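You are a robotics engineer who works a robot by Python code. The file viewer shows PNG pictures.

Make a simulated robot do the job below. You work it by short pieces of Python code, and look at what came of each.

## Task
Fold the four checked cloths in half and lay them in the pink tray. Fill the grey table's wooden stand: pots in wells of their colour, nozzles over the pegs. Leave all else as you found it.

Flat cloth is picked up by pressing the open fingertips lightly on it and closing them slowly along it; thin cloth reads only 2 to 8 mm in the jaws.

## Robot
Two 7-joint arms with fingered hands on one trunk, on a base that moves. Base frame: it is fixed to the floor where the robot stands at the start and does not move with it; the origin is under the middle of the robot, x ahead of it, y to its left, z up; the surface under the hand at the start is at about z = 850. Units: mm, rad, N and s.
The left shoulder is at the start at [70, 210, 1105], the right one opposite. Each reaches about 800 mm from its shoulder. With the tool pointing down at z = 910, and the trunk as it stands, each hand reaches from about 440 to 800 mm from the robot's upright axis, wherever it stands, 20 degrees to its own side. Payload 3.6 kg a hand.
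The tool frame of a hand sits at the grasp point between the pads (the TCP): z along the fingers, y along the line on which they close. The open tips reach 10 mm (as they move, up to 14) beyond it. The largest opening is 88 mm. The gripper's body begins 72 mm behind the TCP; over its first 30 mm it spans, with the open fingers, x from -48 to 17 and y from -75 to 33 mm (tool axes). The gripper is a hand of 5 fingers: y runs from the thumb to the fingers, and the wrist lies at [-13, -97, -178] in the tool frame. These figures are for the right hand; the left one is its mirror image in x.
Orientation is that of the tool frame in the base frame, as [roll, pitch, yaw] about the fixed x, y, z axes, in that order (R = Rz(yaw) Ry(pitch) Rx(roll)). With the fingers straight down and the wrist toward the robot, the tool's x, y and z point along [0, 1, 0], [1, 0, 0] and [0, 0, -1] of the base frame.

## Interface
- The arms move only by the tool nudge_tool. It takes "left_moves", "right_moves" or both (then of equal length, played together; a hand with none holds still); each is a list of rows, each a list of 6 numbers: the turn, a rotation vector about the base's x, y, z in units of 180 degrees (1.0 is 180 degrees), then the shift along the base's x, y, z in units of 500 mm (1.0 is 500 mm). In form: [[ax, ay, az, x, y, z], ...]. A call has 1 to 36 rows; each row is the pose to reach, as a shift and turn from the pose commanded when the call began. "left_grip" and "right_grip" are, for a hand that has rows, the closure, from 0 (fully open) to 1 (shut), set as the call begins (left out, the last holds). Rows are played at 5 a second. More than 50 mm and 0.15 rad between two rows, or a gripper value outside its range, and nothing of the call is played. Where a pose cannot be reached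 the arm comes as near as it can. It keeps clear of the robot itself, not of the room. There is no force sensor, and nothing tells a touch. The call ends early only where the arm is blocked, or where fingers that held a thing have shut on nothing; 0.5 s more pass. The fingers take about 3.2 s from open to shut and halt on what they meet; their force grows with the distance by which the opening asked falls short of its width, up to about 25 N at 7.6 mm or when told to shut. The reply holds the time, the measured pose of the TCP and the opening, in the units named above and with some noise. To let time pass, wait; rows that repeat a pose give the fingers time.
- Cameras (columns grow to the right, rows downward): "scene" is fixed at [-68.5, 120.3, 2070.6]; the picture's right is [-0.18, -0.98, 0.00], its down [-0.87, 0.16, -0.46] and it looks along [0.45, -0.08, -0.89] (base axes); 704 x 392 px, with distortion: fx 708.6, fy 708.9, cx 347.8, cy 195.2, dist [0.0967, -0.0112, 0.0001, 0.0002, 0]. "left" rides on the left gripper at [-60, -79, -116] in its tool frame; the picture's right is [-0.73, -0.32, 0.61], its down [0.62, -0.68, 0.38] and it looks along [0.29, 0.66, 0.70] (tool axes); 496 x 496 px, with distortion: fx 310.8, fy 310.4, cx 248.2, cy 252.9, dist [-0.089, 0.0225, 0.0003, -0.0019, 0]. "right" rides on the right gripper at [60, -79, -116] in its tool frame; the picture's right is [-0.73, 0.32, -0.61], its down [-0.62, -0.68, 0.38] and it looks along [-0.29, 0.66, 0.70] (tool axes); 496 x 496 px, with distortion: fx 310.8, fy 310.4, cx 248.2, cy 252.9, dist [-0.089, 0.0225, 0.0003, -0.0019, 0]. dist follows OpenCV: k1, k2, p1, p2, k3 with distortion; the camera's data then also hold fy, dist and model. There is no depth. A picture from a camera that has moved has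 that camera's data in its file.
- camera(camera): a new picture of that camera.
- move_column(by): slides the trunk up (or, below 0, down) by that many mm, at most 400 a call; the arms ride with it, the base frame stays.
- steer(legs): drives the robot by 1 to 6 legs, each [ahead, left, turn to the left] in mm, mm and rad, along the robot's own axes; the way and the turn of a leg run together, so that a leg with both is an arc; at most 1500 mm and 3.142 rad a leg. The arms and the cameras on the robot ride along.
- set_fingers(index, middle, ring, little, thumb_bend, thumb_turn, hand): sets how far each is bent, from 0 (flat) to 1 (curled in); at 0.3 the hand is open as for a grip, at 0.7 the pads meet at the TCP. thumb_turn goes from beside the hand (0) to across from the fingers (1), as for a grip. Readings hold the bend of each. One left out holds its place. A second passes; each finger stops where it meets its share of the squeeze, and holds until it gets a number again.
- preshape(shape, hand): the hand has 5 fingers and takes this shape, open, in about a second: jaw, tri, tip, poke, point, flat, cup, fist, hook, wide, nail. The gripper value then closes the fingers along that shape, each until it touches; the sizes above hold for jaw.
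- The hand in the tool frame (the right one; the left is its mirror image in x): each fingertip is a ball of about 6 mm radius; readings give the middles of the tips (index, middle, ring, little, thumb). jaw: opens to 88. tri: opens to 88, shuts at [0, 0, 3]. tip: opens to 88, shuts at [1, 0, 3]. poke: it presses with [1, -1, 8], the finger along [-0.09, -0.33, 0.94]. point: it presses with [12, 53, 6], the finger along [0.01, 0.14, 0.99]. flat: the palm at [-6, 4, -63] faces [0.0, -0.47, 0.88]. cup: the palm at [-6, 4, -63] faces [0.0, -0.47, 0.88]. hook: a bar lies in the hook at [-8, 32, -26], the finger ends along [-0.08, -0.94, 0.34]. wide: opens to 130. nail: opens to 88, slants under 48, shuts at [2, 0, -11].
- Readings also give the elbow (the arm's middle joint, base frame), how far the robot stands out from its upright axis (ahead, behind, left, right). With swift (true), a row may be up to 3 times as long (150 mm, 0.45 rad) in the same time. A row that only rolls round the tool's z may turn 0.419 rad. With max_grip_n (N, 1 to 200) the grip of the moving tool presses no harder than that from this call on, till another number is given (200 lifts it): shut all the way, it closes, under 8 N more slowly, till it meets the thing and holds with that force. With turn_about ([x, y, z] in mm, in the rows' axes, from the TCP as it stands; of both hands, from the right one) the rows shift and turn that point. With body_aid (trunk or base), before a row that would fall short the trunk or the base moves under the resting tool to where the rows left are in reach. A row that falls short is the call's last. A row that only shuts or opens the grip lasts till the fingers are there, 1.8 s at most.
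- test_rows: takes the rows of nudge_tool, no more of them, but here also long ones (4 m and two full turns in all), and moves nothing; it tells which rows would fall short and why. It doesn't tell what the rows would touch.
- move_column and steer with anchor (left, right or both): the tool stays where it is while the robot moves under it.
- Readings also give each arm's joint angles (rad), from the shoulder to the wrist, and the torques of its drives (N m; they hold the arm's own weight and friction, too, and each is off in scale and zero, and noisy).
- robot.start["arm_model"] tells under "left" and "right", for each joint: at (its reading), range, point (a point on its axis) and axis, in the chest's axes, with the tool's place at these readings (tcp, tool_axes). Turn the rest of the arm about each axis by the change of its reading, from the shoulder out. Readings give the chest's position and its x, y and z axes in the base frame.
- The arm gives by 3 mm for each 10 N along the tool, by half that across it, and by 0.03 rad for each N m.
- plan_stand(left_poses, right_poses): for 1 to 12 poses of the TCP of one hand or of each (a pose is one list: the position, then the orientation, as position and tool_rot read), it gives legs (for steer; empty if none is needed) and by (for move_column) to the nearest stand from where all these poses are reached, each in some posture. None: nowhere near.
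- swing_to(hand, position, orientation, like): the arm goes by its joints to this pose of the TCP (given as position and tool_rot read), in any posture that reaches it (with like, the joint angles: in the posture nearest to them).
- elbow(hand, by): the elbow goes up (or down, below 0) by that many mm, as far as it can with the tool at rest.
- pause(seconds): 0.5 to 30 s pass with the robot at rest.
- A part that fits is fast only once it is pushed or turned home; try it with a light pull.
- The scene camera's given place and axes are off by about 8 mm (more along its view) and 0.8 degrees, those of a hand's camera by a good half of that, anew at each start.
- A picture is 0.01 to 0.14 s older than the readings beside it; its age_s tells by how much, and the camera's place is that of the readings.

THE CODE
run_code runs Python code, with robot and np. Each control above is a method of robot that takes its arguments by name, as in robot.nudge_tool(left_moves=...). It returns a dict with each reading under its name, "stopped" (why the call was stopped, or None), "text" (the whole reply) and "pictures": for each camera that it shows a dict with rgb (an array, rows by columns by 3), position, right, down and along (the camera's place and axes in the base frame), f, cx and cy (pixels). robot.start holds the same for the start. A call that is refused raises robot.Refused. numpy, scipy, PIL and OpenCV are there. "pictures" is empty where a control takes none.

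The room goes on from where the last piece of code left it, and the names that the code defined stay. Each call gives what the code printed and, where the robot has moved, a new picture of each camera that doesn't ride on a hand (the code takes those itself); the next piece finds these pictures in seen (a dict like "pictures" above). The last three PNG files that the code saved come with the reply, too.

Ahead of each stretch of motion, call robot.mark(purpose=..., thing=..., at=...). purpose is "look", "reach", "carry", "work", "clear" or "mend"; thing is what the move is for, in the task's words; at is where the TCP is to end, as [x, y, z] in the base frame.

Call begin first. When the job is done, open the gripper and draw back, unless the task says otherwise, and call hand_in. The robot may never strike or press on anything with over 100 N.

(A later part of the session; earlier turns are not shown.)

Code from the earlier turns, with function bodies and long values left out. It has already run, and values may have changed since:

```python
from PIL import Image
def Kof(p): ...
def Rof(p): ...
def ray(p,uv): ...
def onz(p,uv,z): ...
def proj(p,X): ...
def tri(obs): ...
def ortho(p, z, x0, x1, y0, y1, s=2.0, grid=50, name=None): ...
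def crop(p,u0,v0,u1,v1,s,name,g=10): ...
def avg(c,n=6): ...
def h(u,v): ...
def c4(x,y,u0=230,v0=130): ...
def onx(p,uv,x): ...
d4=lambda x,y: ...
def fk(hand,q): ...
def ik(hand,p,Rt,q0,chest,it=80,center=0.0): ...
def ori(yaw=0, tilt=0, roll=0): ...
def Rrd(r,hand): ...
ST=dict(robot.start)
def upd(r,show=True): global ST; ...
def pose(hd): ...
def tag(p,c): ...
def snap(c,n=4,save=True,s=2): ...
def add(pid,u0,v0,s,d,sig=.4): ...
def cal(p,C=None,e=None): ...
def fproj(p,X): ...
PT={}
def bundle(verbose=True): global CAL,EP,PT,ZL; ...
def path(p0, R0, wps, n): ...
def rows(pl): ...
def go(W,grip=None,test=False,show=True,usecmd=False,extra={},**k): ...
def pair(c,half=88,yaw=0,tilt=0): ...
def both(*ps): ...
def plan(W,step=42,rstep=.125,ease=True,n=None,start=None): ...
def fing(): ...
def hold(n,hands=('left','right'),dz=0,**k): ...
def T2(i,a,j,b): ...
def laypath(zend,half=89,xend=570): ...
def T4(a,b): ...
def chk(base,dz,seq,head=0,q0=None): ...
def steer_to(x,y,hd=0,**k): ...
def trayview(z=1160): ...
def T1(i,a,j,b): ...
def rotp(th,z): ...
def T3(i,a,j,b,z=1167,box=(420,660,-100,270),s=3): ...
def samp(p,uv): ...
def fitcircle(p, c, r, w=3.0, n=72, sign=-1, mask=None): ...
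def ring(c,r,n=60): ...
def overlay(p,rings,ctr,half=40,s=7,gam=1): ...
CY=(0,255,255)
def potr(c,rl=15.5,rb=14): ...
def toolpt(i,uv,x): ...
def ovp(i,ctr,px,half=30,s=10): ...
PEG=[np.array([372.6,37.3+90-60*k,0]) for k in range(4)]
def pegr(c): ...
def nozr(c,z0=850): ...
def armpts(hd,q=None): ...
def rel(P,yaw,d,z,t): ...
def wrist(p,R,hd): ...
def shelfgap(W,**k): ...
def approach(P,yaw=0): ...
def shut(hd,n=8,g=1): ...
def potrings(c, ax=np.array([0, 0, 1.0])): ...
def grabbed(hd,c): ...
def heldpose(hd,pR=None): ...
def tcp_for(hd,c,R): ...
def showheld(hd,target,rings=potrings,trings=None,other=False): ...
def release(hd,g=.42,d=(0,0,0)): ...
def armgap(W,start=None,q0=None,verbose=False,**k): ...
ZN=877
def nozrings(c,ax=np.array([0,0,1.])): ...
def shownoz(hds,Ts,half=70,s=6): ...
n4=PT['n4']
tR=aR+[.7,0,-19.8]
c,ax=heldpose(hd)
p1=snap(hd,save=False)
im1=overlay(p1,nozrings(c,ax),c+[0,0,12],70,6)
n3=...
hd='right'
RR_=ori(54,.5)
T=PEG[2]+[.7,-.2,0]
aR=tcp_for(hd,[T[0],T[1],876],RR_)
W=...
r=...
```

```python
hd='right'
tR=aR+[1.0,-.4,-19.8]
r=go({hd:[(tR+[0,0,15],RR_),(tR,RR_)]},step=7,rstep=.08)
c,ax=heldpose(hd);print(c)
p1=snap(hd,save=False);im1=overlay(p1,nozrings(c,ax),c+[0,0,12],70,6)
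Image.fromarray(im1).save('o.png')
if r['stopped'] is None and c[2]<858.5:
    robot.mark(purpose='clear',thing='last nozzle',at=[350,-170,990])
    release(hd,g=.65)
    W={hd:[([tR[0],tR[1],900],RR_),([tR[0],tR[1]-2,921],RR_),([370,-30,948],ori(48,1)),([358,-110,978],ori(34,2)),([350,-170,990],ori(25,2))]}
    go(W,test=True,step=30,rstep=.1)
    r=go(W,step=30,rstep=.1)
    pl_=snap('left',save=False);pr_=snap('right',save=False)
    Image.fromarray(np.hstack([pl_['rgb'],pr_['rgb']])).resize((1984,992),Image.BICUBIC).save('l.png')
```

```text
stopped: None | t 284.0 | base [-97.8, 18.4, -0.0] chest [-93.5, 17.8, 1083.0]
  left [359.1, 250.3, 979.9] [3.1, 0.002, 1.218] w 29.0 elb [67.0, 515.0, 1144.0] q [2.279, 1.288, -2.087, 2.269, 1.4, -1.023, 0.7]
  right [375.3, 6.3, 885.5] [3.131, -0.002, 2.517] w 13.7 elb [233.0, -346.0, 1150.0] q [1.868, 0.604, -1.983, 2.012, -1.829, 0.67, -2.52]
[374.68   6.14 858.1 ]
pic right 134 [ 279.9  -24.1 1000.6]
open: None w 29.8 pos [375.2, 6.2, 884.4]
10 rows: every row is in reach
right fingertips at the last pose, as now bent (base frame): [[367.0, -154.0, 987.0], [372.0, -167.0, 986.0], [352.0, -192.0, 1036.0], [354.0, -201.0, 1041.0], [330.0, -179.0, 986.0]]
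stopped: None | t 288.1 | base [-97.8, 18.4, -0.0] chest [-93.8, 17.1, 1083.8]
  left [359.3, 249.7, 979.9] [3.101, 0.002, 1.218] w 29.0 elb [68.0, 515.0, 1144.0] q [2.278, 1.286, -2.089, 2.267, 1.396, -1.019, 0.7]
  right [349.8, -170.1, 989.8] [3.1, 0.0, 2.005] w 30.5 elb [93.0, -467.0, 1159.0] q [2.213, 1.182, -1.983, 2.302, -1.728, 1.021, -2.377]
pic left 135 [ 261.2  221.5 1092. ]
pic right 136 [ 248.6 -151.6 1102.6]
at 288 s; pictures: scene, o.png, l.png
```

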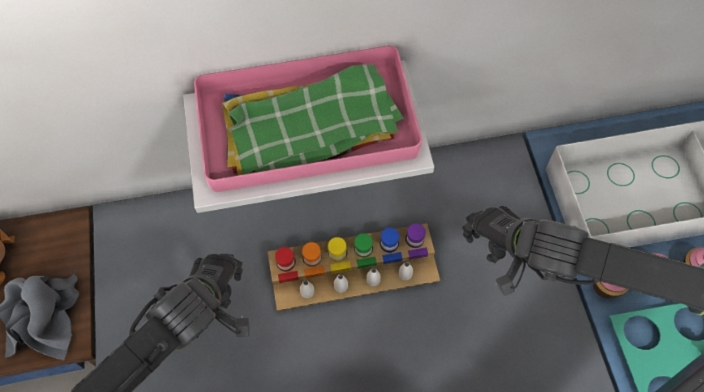

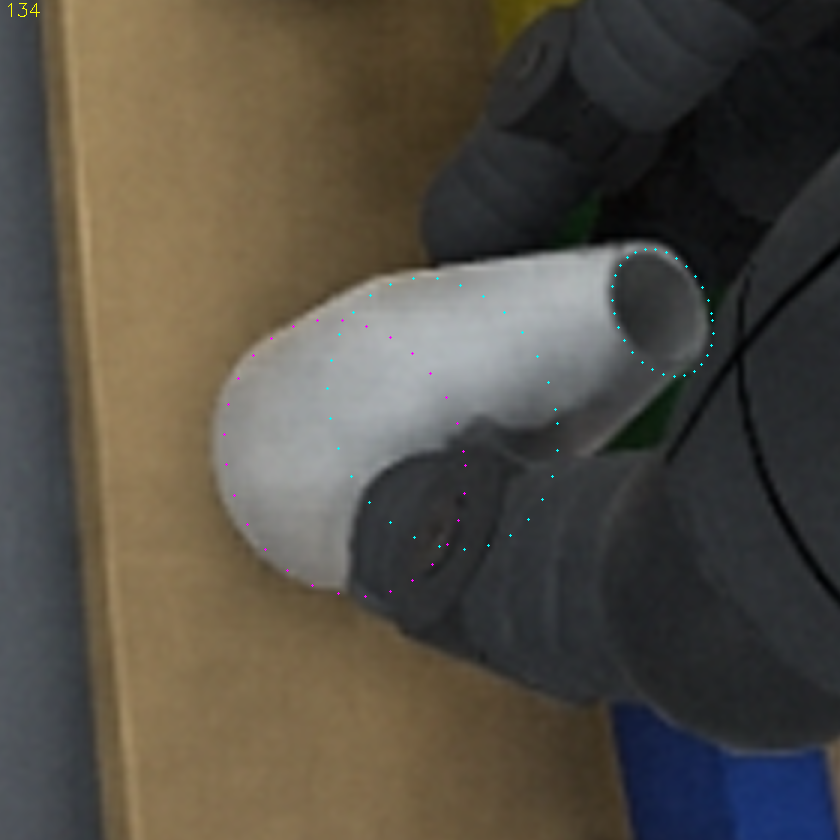

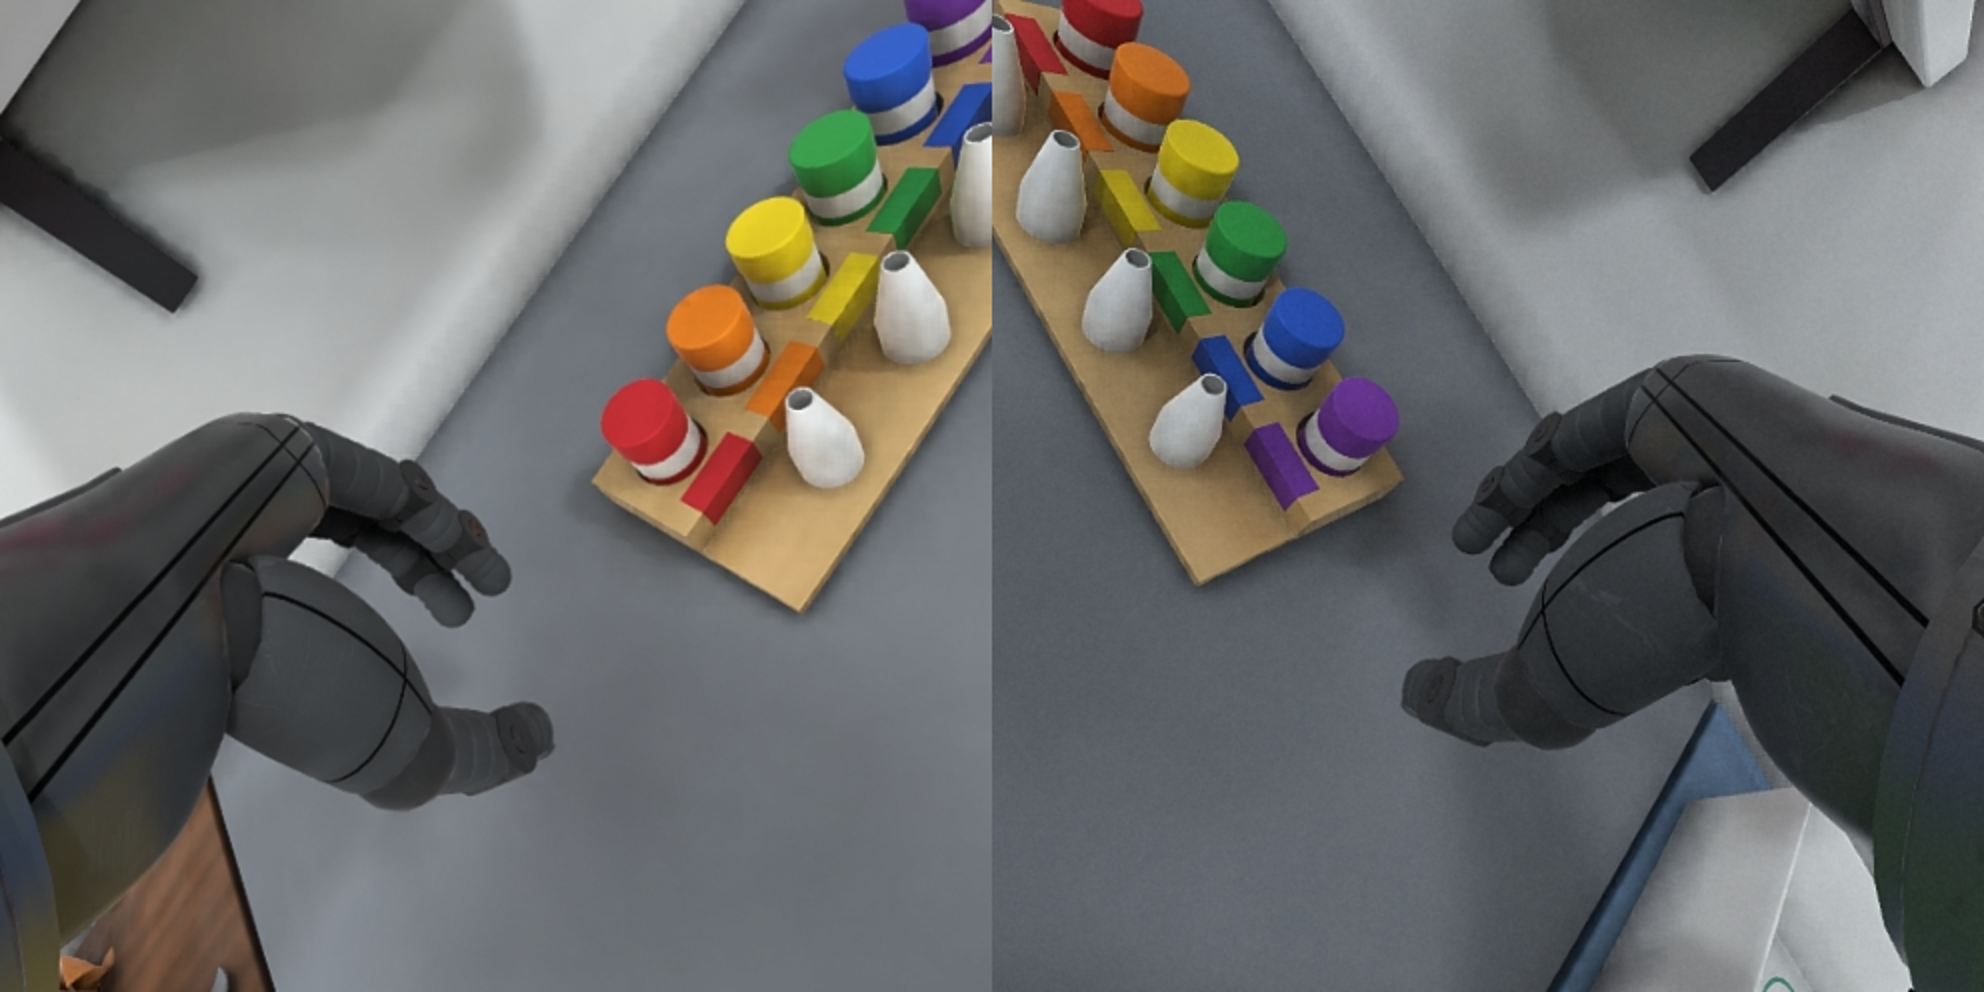

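```python
rings=[]
for k in 'ROYGBP':
    w=PT['w'+k];rings+=[(ring([w[0],w[1],906.6],16),CY)]
for g in PEG: rings+=nozr(g+[.7,-.2,0],856)
a=overlay(pl_,rings,[405,95,880],120,4);b=overlay(pr_,rings,[405,-15,880],120,4)
Image.fromarray(np.hstack([a,b])).save('o.png')
s0=robot.start['pictures']['scene']['rgb'];s1=snap('scene',save=False)['rgb']
Image.fromarray(np.vstack([s0,s1])).resize((1408,1568),Image.BICUBIC).save('cmp.png')
Image.fromarray(s1[35:220,175:445]).resize((270*5,185*5),Image.BICUBIC).save('t.png')
```

```text
pic scene 137 [ -68.5  120.3 2070.6]
at 288 s; pictures: o.png, cmp.png, t.png
```

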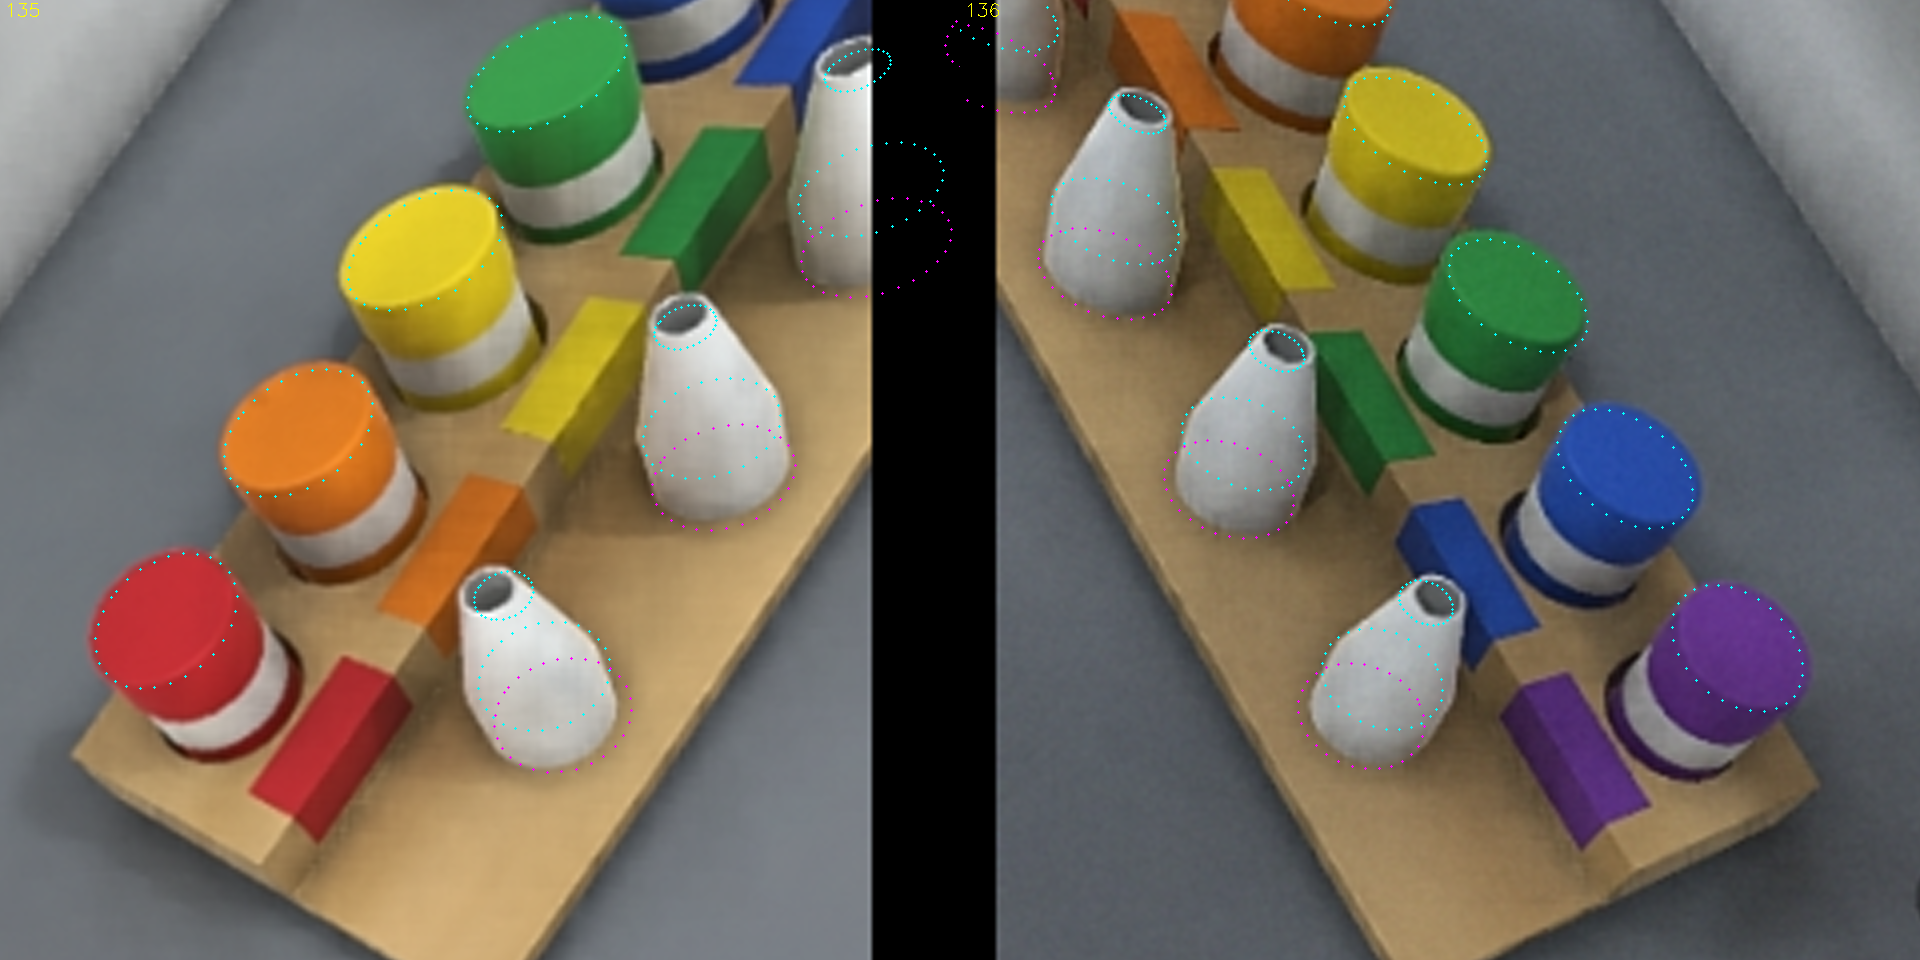

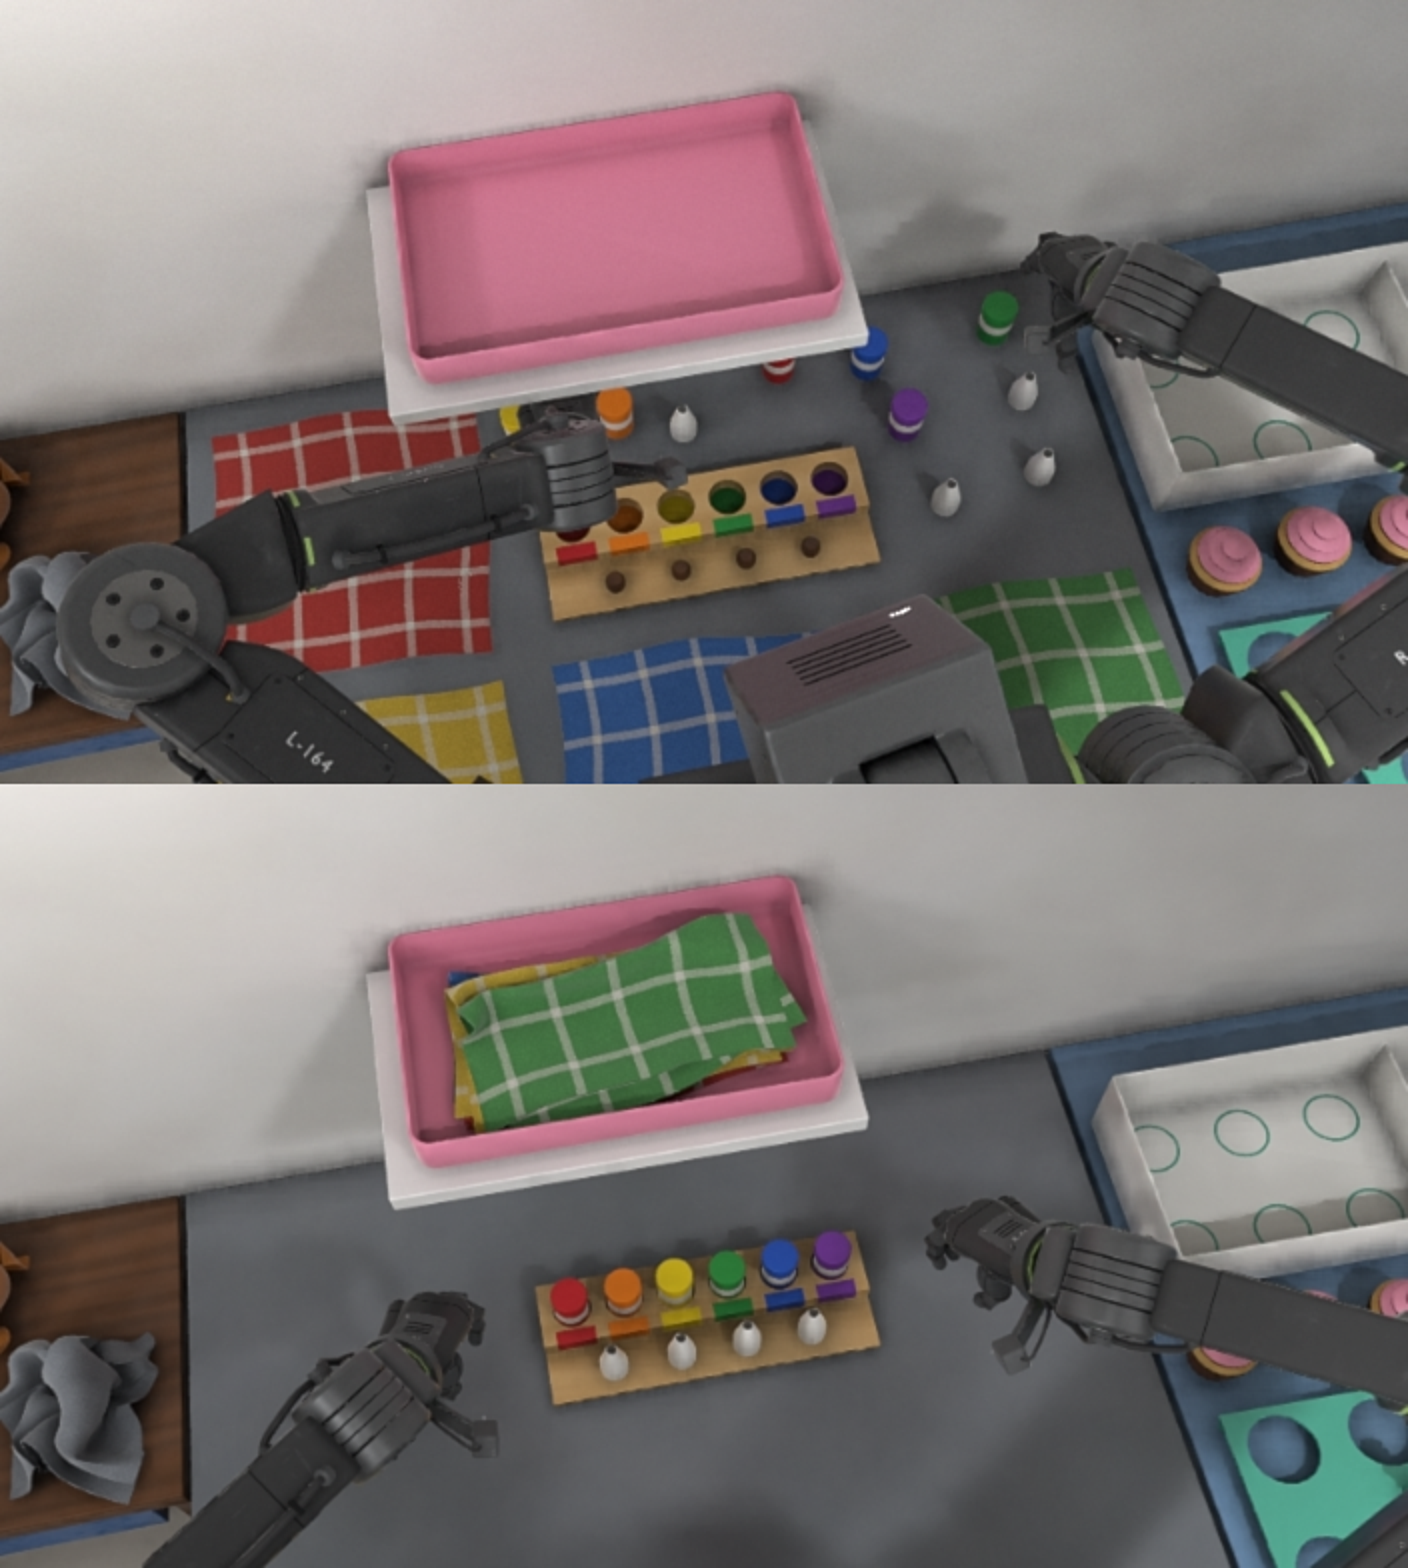

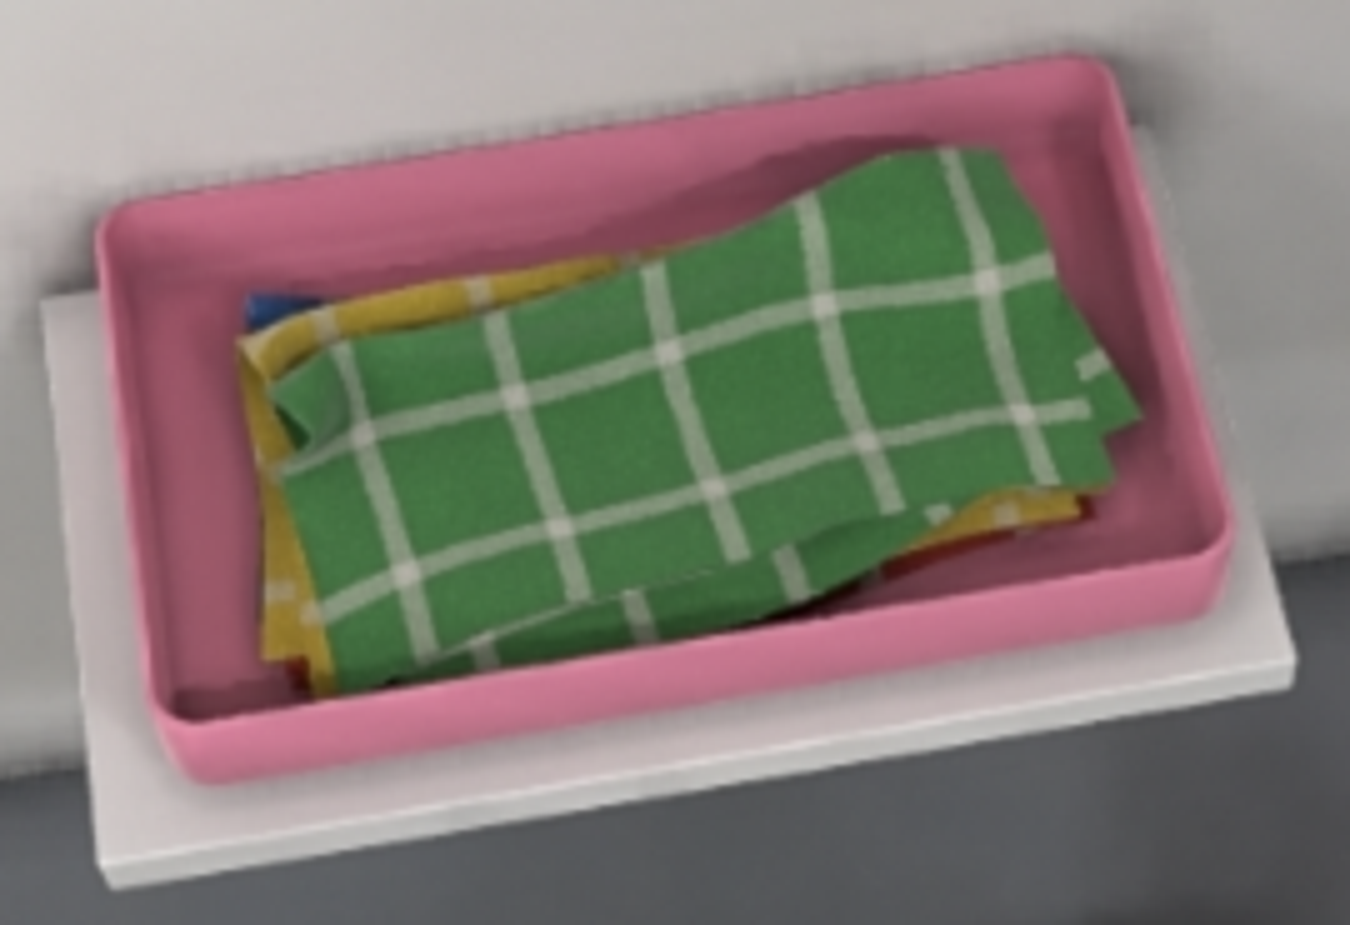

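```python
robot.mark(purpose='clear',thing='both hands, job done',at=[335,-195,1005])
W={'left':[([345,262,1000],ori(-20,2))],'right':[([335,-195,1005],ori(22,2))]}
go(W,test=True,step=6,rstep=.1)
r=go(W,step=6,rstep=.1,grip={'left':0,'right':0})
print(ST['left_grip_width'],ST['right_grip_width'])
```

```text
7 rows: every row is in reach
left fingertips at the last pose, as now bent (base frame): [[362.0, 249.0, 997.0], [367.0, 263.0, 997.0], [345.0, 285.0, 1047.0], [347.0, 294.0, 1052.0], [324.0, 270.0, 996.0]]
right fingertips at the last pose, as now bent (base frame): [[353.0, -180.0, 1002.0], [357.0, -193.0, 1002.0], [336.0, -217.0, 1052.0], [338.0, -226.0, 1057.0], [315.0, -203.0, 1001.0]]
stopped: None | t 289.9 | base [-97.8, 18.4, -0.0] chest [-94.0, 17.2, 1083.8]
  left [345.1, 262.0, 1000.3] [3.11, 0.002, 1.227] w 87.6 elb [52.0, 520.0, 1139.0] q [2.328, 1.344, -2.047, 2.281, 1.475, -1.103, 0.646]
  right [335.1, -195.0, 1004.7] [3.107, 0.002, 1.955] w 81.4 elb [69.0, -479.0, 1149.0] q [2.264, 1.274, -1.955, 2.332, -1.676, 1.11, -2.409]
87.6 81.4
at 290 s; pictures: scene
```

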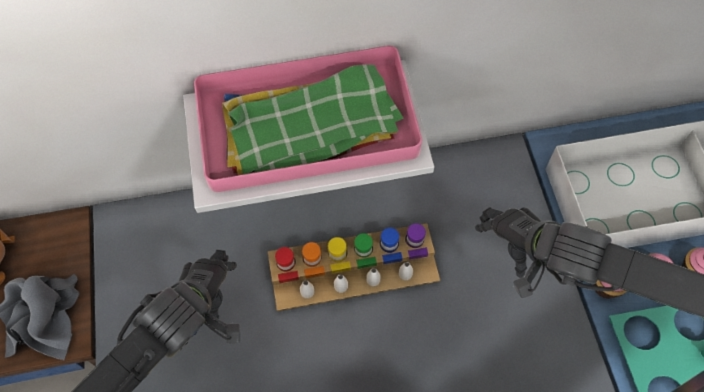

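Request:
hand_in()

```text
Handed in.
```

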